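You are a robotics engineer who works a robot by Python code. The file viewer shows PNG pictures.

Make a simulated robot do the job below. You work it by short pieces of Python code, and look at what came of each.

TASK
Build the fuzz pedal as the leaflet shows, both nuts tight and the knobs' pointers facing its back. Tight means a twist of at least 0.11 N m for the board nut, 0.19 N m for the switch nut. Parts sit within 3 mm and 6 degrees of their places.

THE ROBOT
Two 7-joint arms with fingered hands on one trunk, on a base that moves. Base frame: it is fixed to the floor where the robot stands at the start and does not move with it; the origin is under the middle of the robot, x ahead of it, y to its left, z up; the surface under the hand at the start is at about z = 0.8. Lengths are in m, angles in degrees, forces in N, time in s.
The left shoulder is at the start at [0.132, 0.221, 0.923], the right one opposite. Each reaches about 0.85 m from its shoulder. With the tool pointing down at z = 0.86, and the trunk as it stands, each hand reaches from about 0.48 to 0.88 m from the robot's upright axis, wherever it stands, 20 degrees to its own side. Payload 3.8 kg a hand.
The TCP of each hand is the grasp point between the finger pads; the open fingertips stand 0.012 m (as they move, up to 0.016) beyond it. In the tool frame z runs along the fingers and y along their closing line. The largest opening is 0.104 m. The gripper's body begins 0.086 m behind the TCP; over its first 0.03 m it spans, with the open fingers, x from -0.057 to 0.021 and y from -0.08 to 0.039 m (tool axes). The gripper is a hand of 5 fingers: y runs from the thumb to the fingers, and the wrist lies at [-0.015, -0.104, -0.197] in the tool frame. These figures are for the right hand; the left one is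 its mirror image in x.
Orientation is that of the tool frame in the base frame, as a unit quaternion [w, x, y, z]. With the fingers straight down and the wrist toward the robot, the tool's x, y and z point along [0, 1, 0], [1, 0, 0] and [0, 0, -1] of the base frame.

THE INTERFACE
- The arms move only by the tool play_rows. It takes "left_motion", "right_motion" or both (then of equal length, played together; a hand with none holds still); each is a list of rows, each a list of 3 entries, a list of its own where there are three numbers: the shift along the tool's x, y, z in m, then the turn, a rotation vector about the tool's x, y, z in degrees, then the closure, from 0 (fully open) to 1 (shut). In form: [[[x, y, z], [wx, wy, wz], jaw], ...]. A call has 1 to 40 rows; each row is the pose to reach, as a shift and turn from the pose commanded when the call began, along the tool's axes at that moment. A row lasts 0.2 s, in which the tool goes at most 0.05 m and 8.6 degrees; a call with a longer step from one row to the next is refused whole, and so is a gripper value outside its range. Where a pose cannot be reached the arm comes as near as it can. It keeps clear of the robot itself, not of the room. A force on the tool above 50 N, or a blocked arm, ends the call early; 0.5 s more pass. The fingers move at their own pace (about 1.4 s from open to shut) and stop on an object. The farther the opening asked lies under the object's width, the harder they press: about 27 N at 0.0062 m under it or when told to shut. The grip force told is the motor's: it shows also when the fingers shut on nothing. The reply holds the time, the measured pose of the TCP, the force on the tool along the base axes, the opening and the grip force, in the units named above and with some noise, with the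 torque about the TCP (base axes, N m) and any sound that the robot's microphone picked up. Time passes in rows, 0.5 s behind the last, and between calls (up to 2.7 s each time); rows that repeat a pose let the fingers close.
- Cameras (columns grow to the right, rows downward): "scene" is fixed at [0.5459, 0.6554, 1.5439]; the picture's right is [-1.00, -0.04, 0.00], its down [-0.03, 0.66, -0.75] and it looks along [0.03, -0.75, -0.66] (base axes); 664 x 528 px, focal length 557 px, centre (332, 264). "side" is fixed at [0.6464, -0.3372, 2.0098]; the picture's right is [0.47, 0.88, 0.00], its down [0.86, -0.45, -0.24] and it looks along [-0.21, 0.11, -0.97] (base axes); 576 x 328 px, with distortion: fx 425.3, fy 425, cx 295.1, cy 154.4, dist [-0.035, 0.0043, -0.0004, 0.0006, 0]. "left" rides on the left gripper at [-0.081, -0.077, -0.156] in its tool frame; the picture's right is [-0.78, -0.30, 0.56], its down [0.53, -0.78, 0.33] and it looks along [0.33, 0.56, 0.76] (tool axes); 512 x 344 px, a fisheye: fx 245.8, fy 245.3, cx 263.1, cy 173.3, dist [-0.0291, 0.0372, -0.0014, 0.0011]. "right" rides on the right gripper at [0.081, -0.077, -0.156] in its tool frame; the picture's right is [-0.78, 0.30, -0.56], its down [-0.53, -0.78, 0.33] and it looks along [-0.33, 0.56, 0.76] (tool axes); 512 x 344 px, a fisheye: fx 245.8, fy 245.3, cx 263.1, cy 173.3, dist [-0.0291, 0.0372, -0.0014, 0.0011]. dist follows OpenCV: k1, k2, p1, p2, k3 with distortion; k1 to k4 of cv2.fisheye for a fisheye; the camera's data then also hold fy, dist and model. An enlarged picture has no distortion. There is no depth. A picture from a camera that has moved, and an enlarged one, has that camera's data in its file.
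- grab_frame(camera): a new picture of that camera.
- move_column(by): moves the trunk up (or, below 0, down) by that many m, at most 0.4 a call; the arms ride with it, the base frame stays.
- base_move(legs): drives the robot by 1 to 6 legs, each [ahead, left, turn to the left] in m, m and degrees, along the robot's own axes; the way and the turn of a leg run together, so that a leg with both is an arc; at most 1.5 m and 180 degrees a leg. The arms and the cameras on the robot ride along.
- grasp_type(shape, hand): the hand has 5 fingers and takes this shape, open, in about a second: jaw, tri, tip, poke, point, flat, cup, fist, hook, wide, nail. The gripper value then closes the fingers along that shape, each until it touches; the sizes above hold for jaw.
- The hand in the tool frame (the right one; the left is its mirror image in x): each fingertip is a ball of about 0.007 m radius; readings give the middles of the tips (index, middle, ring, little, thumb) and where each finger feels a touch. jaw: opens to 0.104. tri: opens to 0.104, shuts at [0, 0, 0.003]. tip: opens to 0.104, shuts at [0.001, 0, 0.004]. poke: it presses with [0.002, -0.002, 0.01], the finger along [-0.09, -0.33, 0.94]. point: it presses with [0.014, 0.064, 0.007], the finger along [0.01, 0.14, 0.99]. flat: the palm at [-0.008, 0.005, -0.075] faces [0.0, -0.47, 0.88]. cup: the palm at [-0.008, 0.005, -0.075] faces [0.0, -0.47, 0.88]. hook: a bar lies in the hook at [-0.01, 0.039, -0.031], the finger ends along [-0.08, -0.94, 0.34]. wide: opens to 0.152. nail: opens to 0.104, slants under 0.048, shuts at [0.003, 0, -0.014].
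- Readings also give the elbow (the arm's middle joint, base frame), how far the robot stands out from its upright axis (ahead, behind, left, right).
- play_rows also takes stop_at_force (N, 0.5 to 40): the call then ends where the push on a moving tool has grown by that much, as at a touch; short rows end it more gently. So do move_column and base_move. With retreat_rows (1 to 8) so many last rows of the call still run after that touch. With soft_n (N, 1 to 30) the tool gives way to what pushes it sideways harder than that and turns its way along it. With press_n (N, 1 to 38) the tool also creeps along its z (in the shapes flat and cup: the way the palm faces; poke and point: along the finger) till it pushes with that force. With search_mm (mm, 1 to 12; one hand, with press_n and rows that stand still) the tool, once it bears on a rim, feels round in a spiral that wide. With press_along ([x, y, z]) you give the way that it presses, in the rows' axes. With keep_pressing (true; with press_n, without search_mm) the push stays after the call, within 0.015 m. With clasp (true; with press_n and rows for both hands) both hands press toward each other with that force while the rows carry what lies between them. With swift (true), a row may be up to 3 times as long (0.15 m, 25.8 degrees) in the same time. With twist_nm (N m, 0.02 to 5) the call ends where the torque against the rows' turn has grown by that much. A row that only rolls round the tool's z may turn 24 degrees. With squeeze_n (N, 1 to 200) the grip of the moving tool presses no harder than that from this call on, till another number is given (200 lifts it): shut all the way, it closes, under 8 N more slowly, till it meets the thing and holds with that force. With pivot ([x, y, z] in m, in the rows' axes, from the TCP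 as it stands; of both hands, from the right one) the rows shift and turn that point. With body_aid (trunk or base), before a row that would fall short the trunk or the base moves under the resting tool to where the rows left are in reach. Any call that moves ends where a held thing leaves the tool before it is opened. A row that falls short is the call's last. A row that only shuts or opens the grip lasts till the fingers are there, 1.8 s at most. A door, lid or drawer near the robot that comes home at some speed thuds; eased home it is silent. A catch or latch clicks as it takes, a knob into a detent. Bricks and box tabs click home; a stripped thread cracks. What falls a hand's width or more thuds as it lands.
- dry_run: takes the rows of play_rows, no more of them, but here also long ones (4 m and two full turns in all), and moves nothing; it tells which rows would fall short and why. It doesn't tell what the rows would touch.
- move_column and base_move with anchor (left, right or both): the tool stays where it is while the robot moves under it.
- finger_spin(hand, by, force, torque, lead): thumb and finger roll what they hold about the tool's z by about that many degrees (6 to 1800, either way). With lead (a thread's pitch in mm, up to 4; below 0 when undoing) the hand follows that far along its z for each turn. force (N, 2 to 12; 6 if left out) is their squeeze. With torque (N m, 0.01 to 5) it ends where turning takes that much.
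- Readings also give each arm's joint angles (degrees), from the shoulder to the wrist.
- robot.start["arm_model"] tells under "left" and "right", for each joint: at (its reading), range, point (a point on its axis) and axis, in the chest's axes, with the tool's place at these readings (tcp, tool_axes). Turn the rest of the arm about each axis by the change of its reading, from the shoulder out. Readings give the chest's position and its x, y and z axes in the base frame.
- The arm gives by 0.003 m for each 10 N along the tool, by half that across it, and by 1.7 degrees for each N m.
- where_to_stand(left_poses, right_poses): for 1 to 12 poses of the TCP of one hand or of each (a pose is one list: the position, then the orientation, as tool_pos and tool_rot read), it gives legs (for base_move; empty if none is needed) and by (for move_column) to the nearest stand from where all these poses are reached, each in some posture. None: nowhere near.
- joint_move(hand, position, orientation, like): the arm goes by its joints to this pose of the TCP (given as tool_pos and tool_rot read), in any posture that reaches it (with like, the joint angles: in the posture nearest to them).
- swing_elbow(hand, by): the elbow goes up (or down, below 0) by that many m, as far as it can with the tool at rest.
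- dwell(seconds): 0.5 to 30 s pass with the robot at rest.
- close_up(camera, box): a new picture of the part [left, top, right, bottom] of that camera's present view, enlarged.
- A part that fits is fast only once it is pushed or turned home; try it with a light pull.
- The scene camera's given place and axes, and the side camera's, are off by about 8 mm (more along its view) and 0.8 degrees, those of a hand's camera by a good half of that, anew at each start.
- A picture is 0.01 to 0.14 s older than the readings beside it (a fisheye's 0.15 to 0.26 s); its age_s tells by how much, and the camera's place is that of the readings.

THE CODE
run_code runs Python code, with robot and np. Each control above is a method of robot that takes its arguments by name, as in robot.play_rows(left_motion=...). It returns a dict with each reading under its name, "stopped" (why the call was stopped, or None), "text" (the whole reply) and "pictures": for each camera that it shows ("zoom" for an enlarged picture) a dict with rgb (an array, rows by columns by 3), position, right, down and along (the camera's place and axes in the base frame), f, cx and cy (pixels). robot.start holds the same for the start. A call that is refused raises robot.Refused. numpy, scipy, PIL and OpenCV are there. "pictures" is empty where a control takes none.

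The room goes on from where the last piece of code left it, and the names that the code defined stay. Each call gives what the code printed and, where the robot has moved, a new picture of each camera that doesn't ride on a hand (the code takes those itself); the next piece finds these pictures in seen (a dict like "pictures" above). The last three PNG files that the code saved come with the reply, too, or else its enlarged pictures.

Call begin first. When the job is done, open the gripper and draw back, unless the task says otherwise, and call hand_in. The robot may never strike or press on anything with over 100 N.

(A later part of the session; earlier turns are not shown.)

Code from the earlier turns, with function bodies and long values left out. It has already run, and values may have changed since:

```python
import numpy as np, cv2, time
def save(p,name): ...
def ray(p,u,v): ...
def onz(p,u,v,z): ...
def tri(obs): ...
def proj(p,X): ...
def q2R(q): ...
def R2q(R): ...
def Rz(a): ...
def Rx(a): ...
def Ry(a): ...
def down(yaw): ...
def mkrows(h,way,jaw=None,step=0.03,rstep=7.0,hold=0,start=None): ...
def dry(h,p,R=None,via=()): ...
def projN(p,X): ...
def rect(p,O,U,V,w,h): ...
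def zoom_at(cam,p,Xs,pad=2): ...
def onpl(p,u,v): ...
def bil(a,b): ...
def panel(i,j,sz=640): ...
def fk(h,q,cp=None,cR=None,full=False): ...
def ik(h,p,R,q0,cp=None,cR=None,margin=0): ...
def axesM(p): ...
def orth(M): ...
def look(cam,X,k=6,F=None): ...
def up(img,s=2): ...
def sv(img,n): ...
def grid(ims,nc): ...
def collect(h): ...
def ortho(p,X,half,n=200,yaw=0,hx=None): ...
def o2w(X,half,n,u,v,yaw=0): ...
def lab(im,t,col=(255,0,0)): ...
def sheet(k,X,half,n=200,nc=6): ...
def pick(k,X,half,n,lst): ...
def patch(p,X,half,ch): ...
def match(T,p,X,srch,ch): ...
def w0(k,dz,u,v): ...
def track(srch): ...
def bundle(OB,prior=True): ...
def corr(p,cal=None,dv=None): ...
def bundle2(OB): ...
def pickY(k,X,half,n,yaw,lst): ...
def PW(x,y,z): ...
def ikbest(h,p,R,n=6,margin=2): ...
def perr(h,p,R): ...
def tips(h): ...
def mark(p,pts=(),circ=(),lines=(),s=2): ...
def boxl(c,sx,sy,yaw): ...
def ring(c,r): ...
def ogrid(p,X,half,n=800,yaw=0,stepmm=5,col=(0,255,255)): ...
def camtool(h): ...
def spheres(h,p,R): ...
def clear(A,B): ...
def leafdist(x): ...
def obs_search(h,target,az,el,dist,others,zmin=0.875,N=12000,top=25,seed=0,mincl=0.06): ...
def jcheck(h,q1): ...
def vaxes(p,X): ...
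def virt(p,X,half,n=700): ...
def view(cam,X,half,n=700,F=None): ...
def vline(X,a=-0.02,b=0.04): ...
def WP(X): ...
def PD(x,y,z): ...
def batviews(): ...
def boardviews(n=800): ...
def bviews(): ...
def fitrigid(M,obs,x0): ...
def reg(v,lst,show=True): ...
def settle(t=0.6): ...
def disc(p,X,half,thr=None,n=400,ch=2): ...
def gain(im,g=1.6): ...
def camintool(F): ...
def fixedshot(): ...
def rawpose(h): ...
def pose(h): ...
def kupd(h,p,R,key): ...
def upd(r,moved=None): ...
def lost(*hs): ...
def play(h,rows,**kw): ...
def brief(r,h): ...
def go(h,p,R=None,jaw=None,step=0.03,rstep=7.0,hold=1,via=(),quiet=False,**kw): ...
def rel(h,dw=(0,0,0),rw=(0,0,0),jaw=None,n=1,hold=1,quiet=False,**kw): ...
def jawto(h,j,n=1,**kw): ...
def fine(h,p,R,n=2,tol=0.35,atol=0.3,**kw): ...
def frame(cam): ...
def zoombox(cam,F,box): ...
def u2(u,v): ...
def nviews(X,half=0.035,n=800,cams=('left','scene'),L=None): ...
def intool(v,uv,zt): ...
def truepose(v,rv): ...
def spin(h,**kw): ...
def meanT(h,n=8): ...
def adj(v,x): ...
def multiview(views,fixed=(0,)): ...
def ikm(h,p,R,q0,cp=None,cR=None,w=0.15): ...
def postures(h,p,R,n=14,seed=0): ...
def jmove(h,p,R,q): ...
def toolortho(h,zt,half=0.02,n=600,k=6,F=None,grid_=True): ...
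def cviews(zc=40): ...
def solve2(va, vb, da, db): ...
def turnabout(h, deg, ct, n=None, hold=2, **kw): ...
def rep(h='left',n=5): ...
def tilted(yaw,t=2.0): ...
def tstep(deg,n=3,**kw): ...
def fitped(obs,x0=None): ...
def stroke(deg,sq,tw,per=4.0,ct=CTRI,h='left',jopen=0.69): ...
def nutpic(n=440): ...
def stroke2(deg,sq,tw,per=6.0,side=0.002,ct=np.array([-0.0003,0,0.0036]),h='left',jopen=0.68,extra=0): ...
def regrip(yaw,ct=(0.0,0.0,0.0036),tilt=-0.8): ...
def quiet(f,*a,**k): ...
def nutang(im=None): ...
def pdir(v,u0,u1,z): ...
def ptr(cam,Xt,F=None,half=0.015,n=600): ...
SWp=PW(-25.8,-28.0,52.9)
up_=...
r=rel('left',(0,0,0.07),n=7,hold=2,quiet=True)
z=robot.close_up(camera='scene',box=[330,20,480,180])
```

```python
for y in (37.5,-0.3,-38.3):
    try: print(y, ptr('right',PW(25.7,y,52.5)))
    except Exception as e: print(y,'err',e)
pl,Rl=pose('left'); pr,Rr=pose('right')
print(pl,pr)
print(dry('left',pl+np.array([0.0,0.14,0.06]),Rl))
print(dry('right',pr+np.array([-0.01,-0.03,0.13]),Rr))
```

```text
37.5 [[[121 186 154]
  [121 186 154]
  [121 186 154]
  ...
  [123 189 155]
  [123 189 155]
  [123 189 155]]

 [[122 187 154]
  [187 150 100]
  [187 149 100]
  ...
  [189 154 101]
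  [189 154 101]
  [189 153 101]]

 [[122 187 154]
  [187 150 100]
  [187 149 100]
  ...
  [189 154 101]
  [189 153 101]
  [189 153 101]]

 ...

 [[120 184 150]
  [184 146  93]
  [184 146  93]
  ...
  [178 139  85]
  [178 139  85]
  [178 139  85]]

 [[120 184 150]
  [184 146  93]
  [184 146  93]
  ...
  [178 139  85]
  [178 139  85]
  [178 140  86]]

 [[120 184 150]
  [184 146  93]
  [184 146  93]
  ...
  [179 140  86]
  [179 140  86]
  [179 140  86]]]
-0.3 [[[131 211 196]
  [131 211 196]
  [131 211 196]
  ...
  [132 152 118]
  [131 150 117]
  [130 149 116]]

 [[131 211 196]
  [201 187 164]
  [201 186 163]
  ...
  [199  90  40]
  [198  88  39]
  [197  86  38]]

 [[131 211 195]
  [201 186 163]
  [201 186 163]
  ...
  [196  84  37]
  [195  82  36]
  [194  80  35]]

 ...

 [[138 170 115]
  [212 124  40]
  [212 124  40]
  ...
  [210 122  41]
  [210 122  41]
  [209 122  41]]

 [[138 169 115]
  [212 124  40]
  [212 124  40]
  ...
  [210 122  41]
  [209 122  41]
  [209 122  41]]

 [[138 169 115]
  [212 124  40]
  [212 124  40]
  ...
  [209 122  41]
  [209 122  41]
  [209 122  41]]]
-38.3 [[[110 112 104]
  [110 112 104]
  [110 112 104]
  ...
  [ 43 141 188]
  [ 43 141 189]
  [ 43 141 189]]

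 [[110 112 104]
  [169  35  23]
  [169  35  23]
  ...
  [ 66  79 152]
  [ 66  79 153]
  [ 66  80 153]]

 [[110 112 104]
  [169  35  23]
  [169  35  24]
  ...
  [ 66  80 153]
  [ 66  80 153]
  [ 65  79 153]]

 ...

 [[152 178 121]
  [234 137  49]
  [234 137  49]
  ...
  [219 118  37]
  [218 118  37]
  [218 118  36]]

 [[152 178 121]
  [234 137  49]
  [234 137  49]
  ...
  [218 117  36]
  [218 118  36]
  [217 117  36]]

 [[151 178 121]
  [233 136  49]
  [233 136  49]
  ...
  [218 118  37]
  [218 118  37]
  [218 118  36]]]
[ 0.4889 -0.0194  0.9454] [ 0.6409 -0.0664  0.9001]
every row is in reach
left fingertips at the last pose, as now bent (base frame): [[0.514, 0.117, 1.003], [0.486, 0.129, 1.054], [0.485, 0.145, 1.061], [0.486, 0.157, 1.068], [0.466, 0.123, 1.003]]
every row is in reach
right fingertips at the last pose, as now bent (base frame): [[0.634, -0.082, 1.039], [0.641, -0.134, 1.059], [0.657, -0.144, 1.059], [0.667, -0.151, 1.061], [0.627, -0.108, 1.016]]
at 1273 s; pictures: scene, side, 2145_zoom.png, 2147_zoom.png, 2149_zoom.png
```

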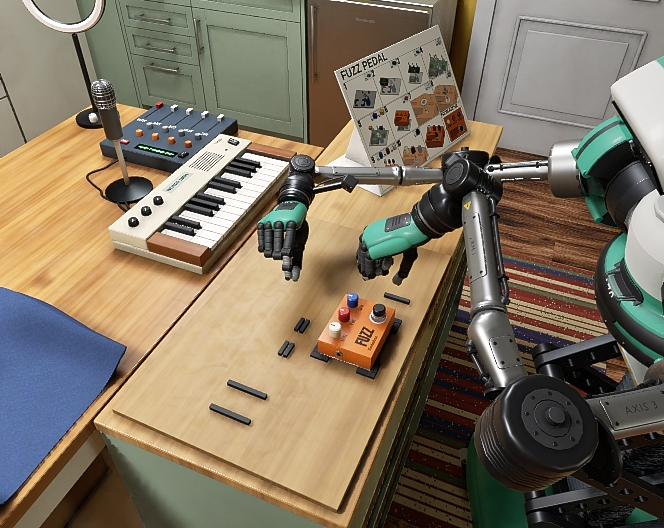

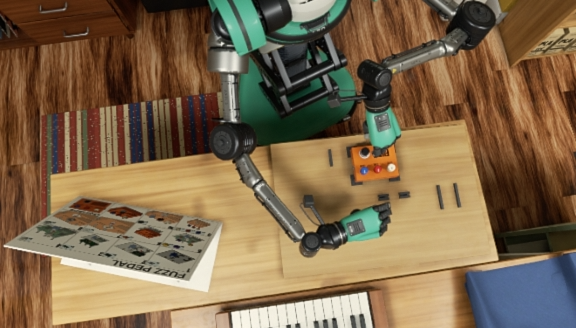

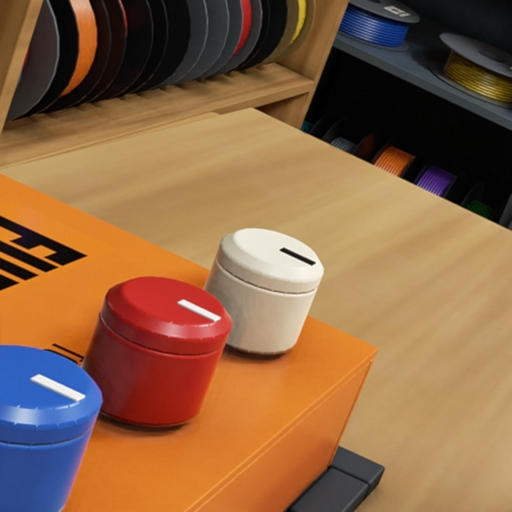

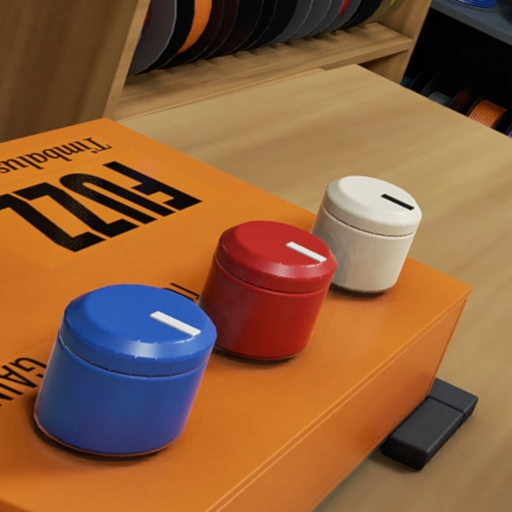

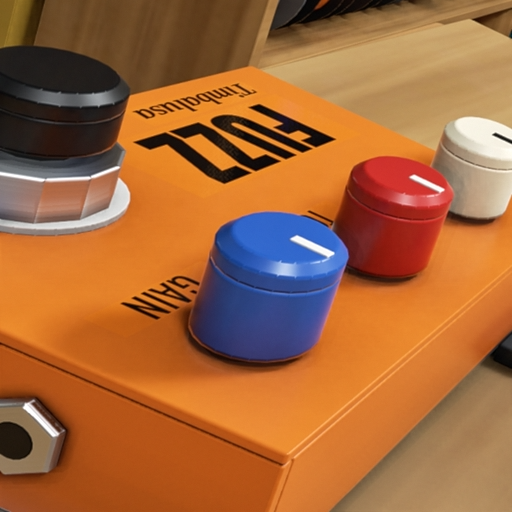

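```python
r=go('left',pl+np.array([0.0,0.14,0.06]),Rl,via=[(pl+np.array([0,0.0,0.04]),Rl)],step=0.02)
r=jawto('left',0.0,n=3)
r=go('right',pr+np.array([-0.01,-0.03,0.13]),Rr,via=[(pr+np.array([0,0.0,0.06]),Rr)],step=0.02)
r=jawto('right',0.0,n=3)
r=settle(2.0)
print(r['text'])
ims=[]
for c in ('left','right'):
    ims.append(np.hstack([ptr(c,PW(25.7,y,52.5))[:, :] for y in (37.5,-0.3,-38.3)]))
sv(np.vstack(ims),'b.png')
vs=nviews(PW(0,0,30),0.09,700,cams=('side','scene'))
sv(np.hstack([robot.start['pictures']['scene']['rgb'],robot.grab_frame(camera='scene')['pictures']['scene']['rgb']]),'c.png')
```

```text
t=1275.4 left p=[0.4893 0.1194 1.0067] P=[-76.6 101.6 189.1] yaw=-7.9 z=[ 0.022 -0.005 -1.   ] F=[0.4, -0.2, -0.1] T=[-0.01, 0.01, 0.02] open=0.0322 grip=0.2 stop=
t=1282.9 right p=[ 0.6311 -0.0971  1.0296] P=[133.7 -49.3 212. ] yaw=71.9 z=[-0.052  0.703 -0.709] F=[0.4, -0.5, -1.3] T=[0.0, 0.05, 0.02] open=0.0224 grip=0.1 stop=
t: 1290.7
left_tool_pos: [0.4895, 0.1187, 1.0075]
left_tool_rot: [0.009, 0.754, 0.657, 0.007]
left_ft_force: [0.3, -1.0, 0.0]
left_mean force: [-0.02, -0.14, 0.07]
left_ft_torque: [-0.01, -0.01, -0.03]
left_opening: 0.0992
left_gripper_force: 0.1
left_shape: tip
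left_fingertips: [[0.0, 0.059, 0.0016], [0.0074, -0.0038, -0.0485], [0.0235, -0.0073, -0.0556], [0.0356, -0.0076, -0.0622], [0.0003, -0.0595, 0.0018]]
left_joint angles: [106.0, 48.7, -64.0, 121.9, 70.4, -95.7, 60.0]
left_elbow: [0.2957, 0.4196, 1.071]
right_tool_pos: [0.631, -0.0977, 1.0292]
right_tool_rot: [-0.069, 0.096, 0.92, 0.374]
right_ft_force: [0.0, -0.6, 0.0]
right_mean force: [-0.04, -0.03, -0.03]
right_ft_torque: [0.02, 0.01, 0.01]
right_opening: 0.0914
right_gripper_force: 0.0
right_shape: tip
right_fingertips: [[0.0001, 0.0589, 0.0017], [-0.0094, -0.0038, -0.0473], [-0.0256, -0.0069, -0.0552], [-0.0359, -0.0078, -0.0622], [-0.0001, -0.0593, 0.0021]]
right_joint angles: [86.6, 33.4, -44.4, 57.9, 132.7, -76.7, -55.6]
right_elbow: [0.3288, -0.367, 0.9912]
trunk travel left (down, up): [-0.139, 0.317]
robot x, y, heading: [-0.0007, -0.0001, -0.4]
stands out: [0.705, 0.322, 0.509, 0.424]
chest position: [0.0348, 0.0136, 1.0635]
chest axes: [[0.9683, -0.0105, -0.2495], [0.0073, 0.9999, -0.0137], [0.2496, 0.0114, 0.9683]]
at 1298 s; pictures: scene, side, b.png, a.png, c.png
```

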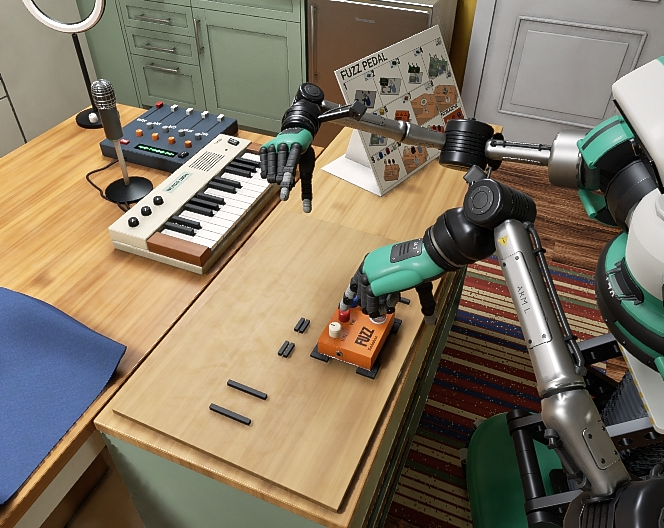

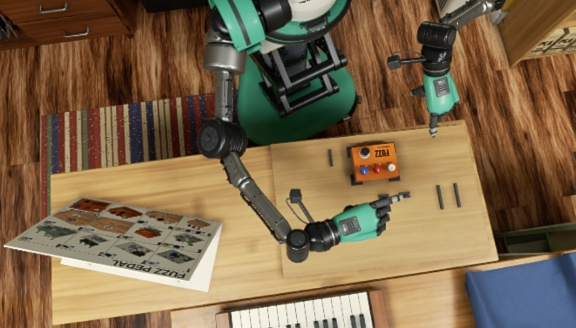

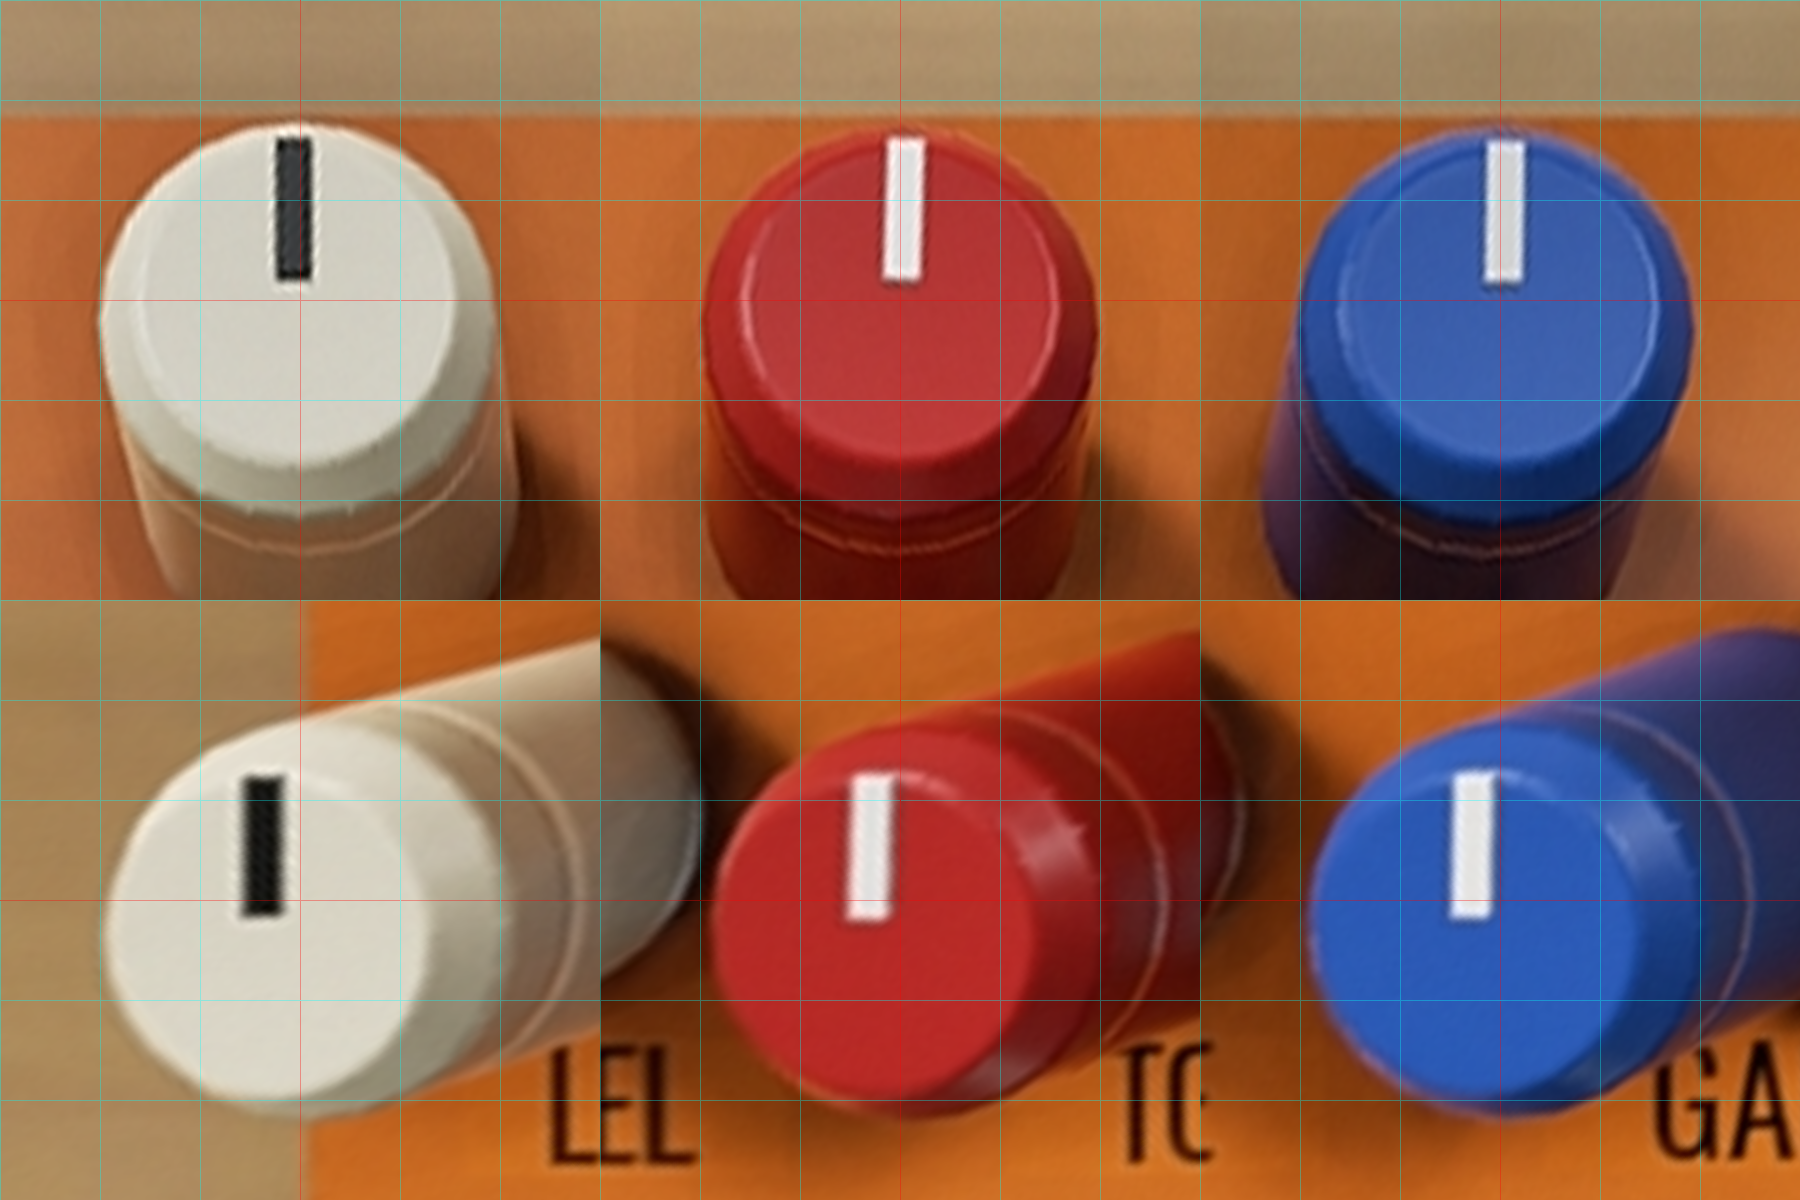

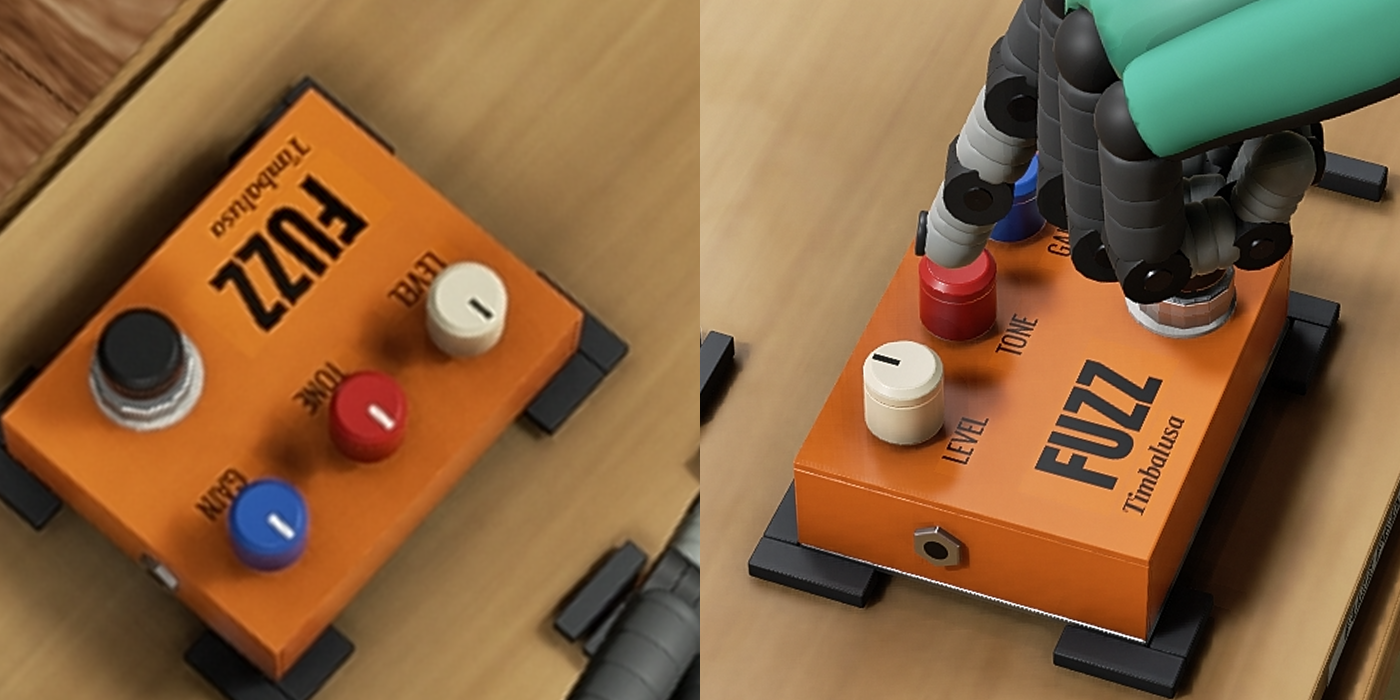

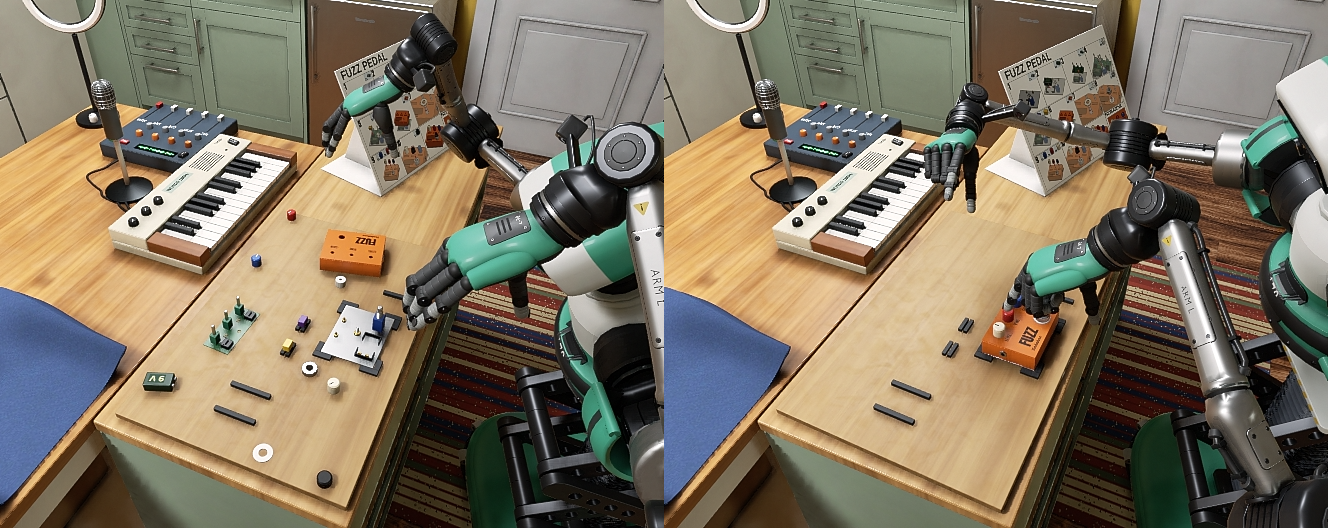

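Request:
hand_in()

```text
Handed in.
```

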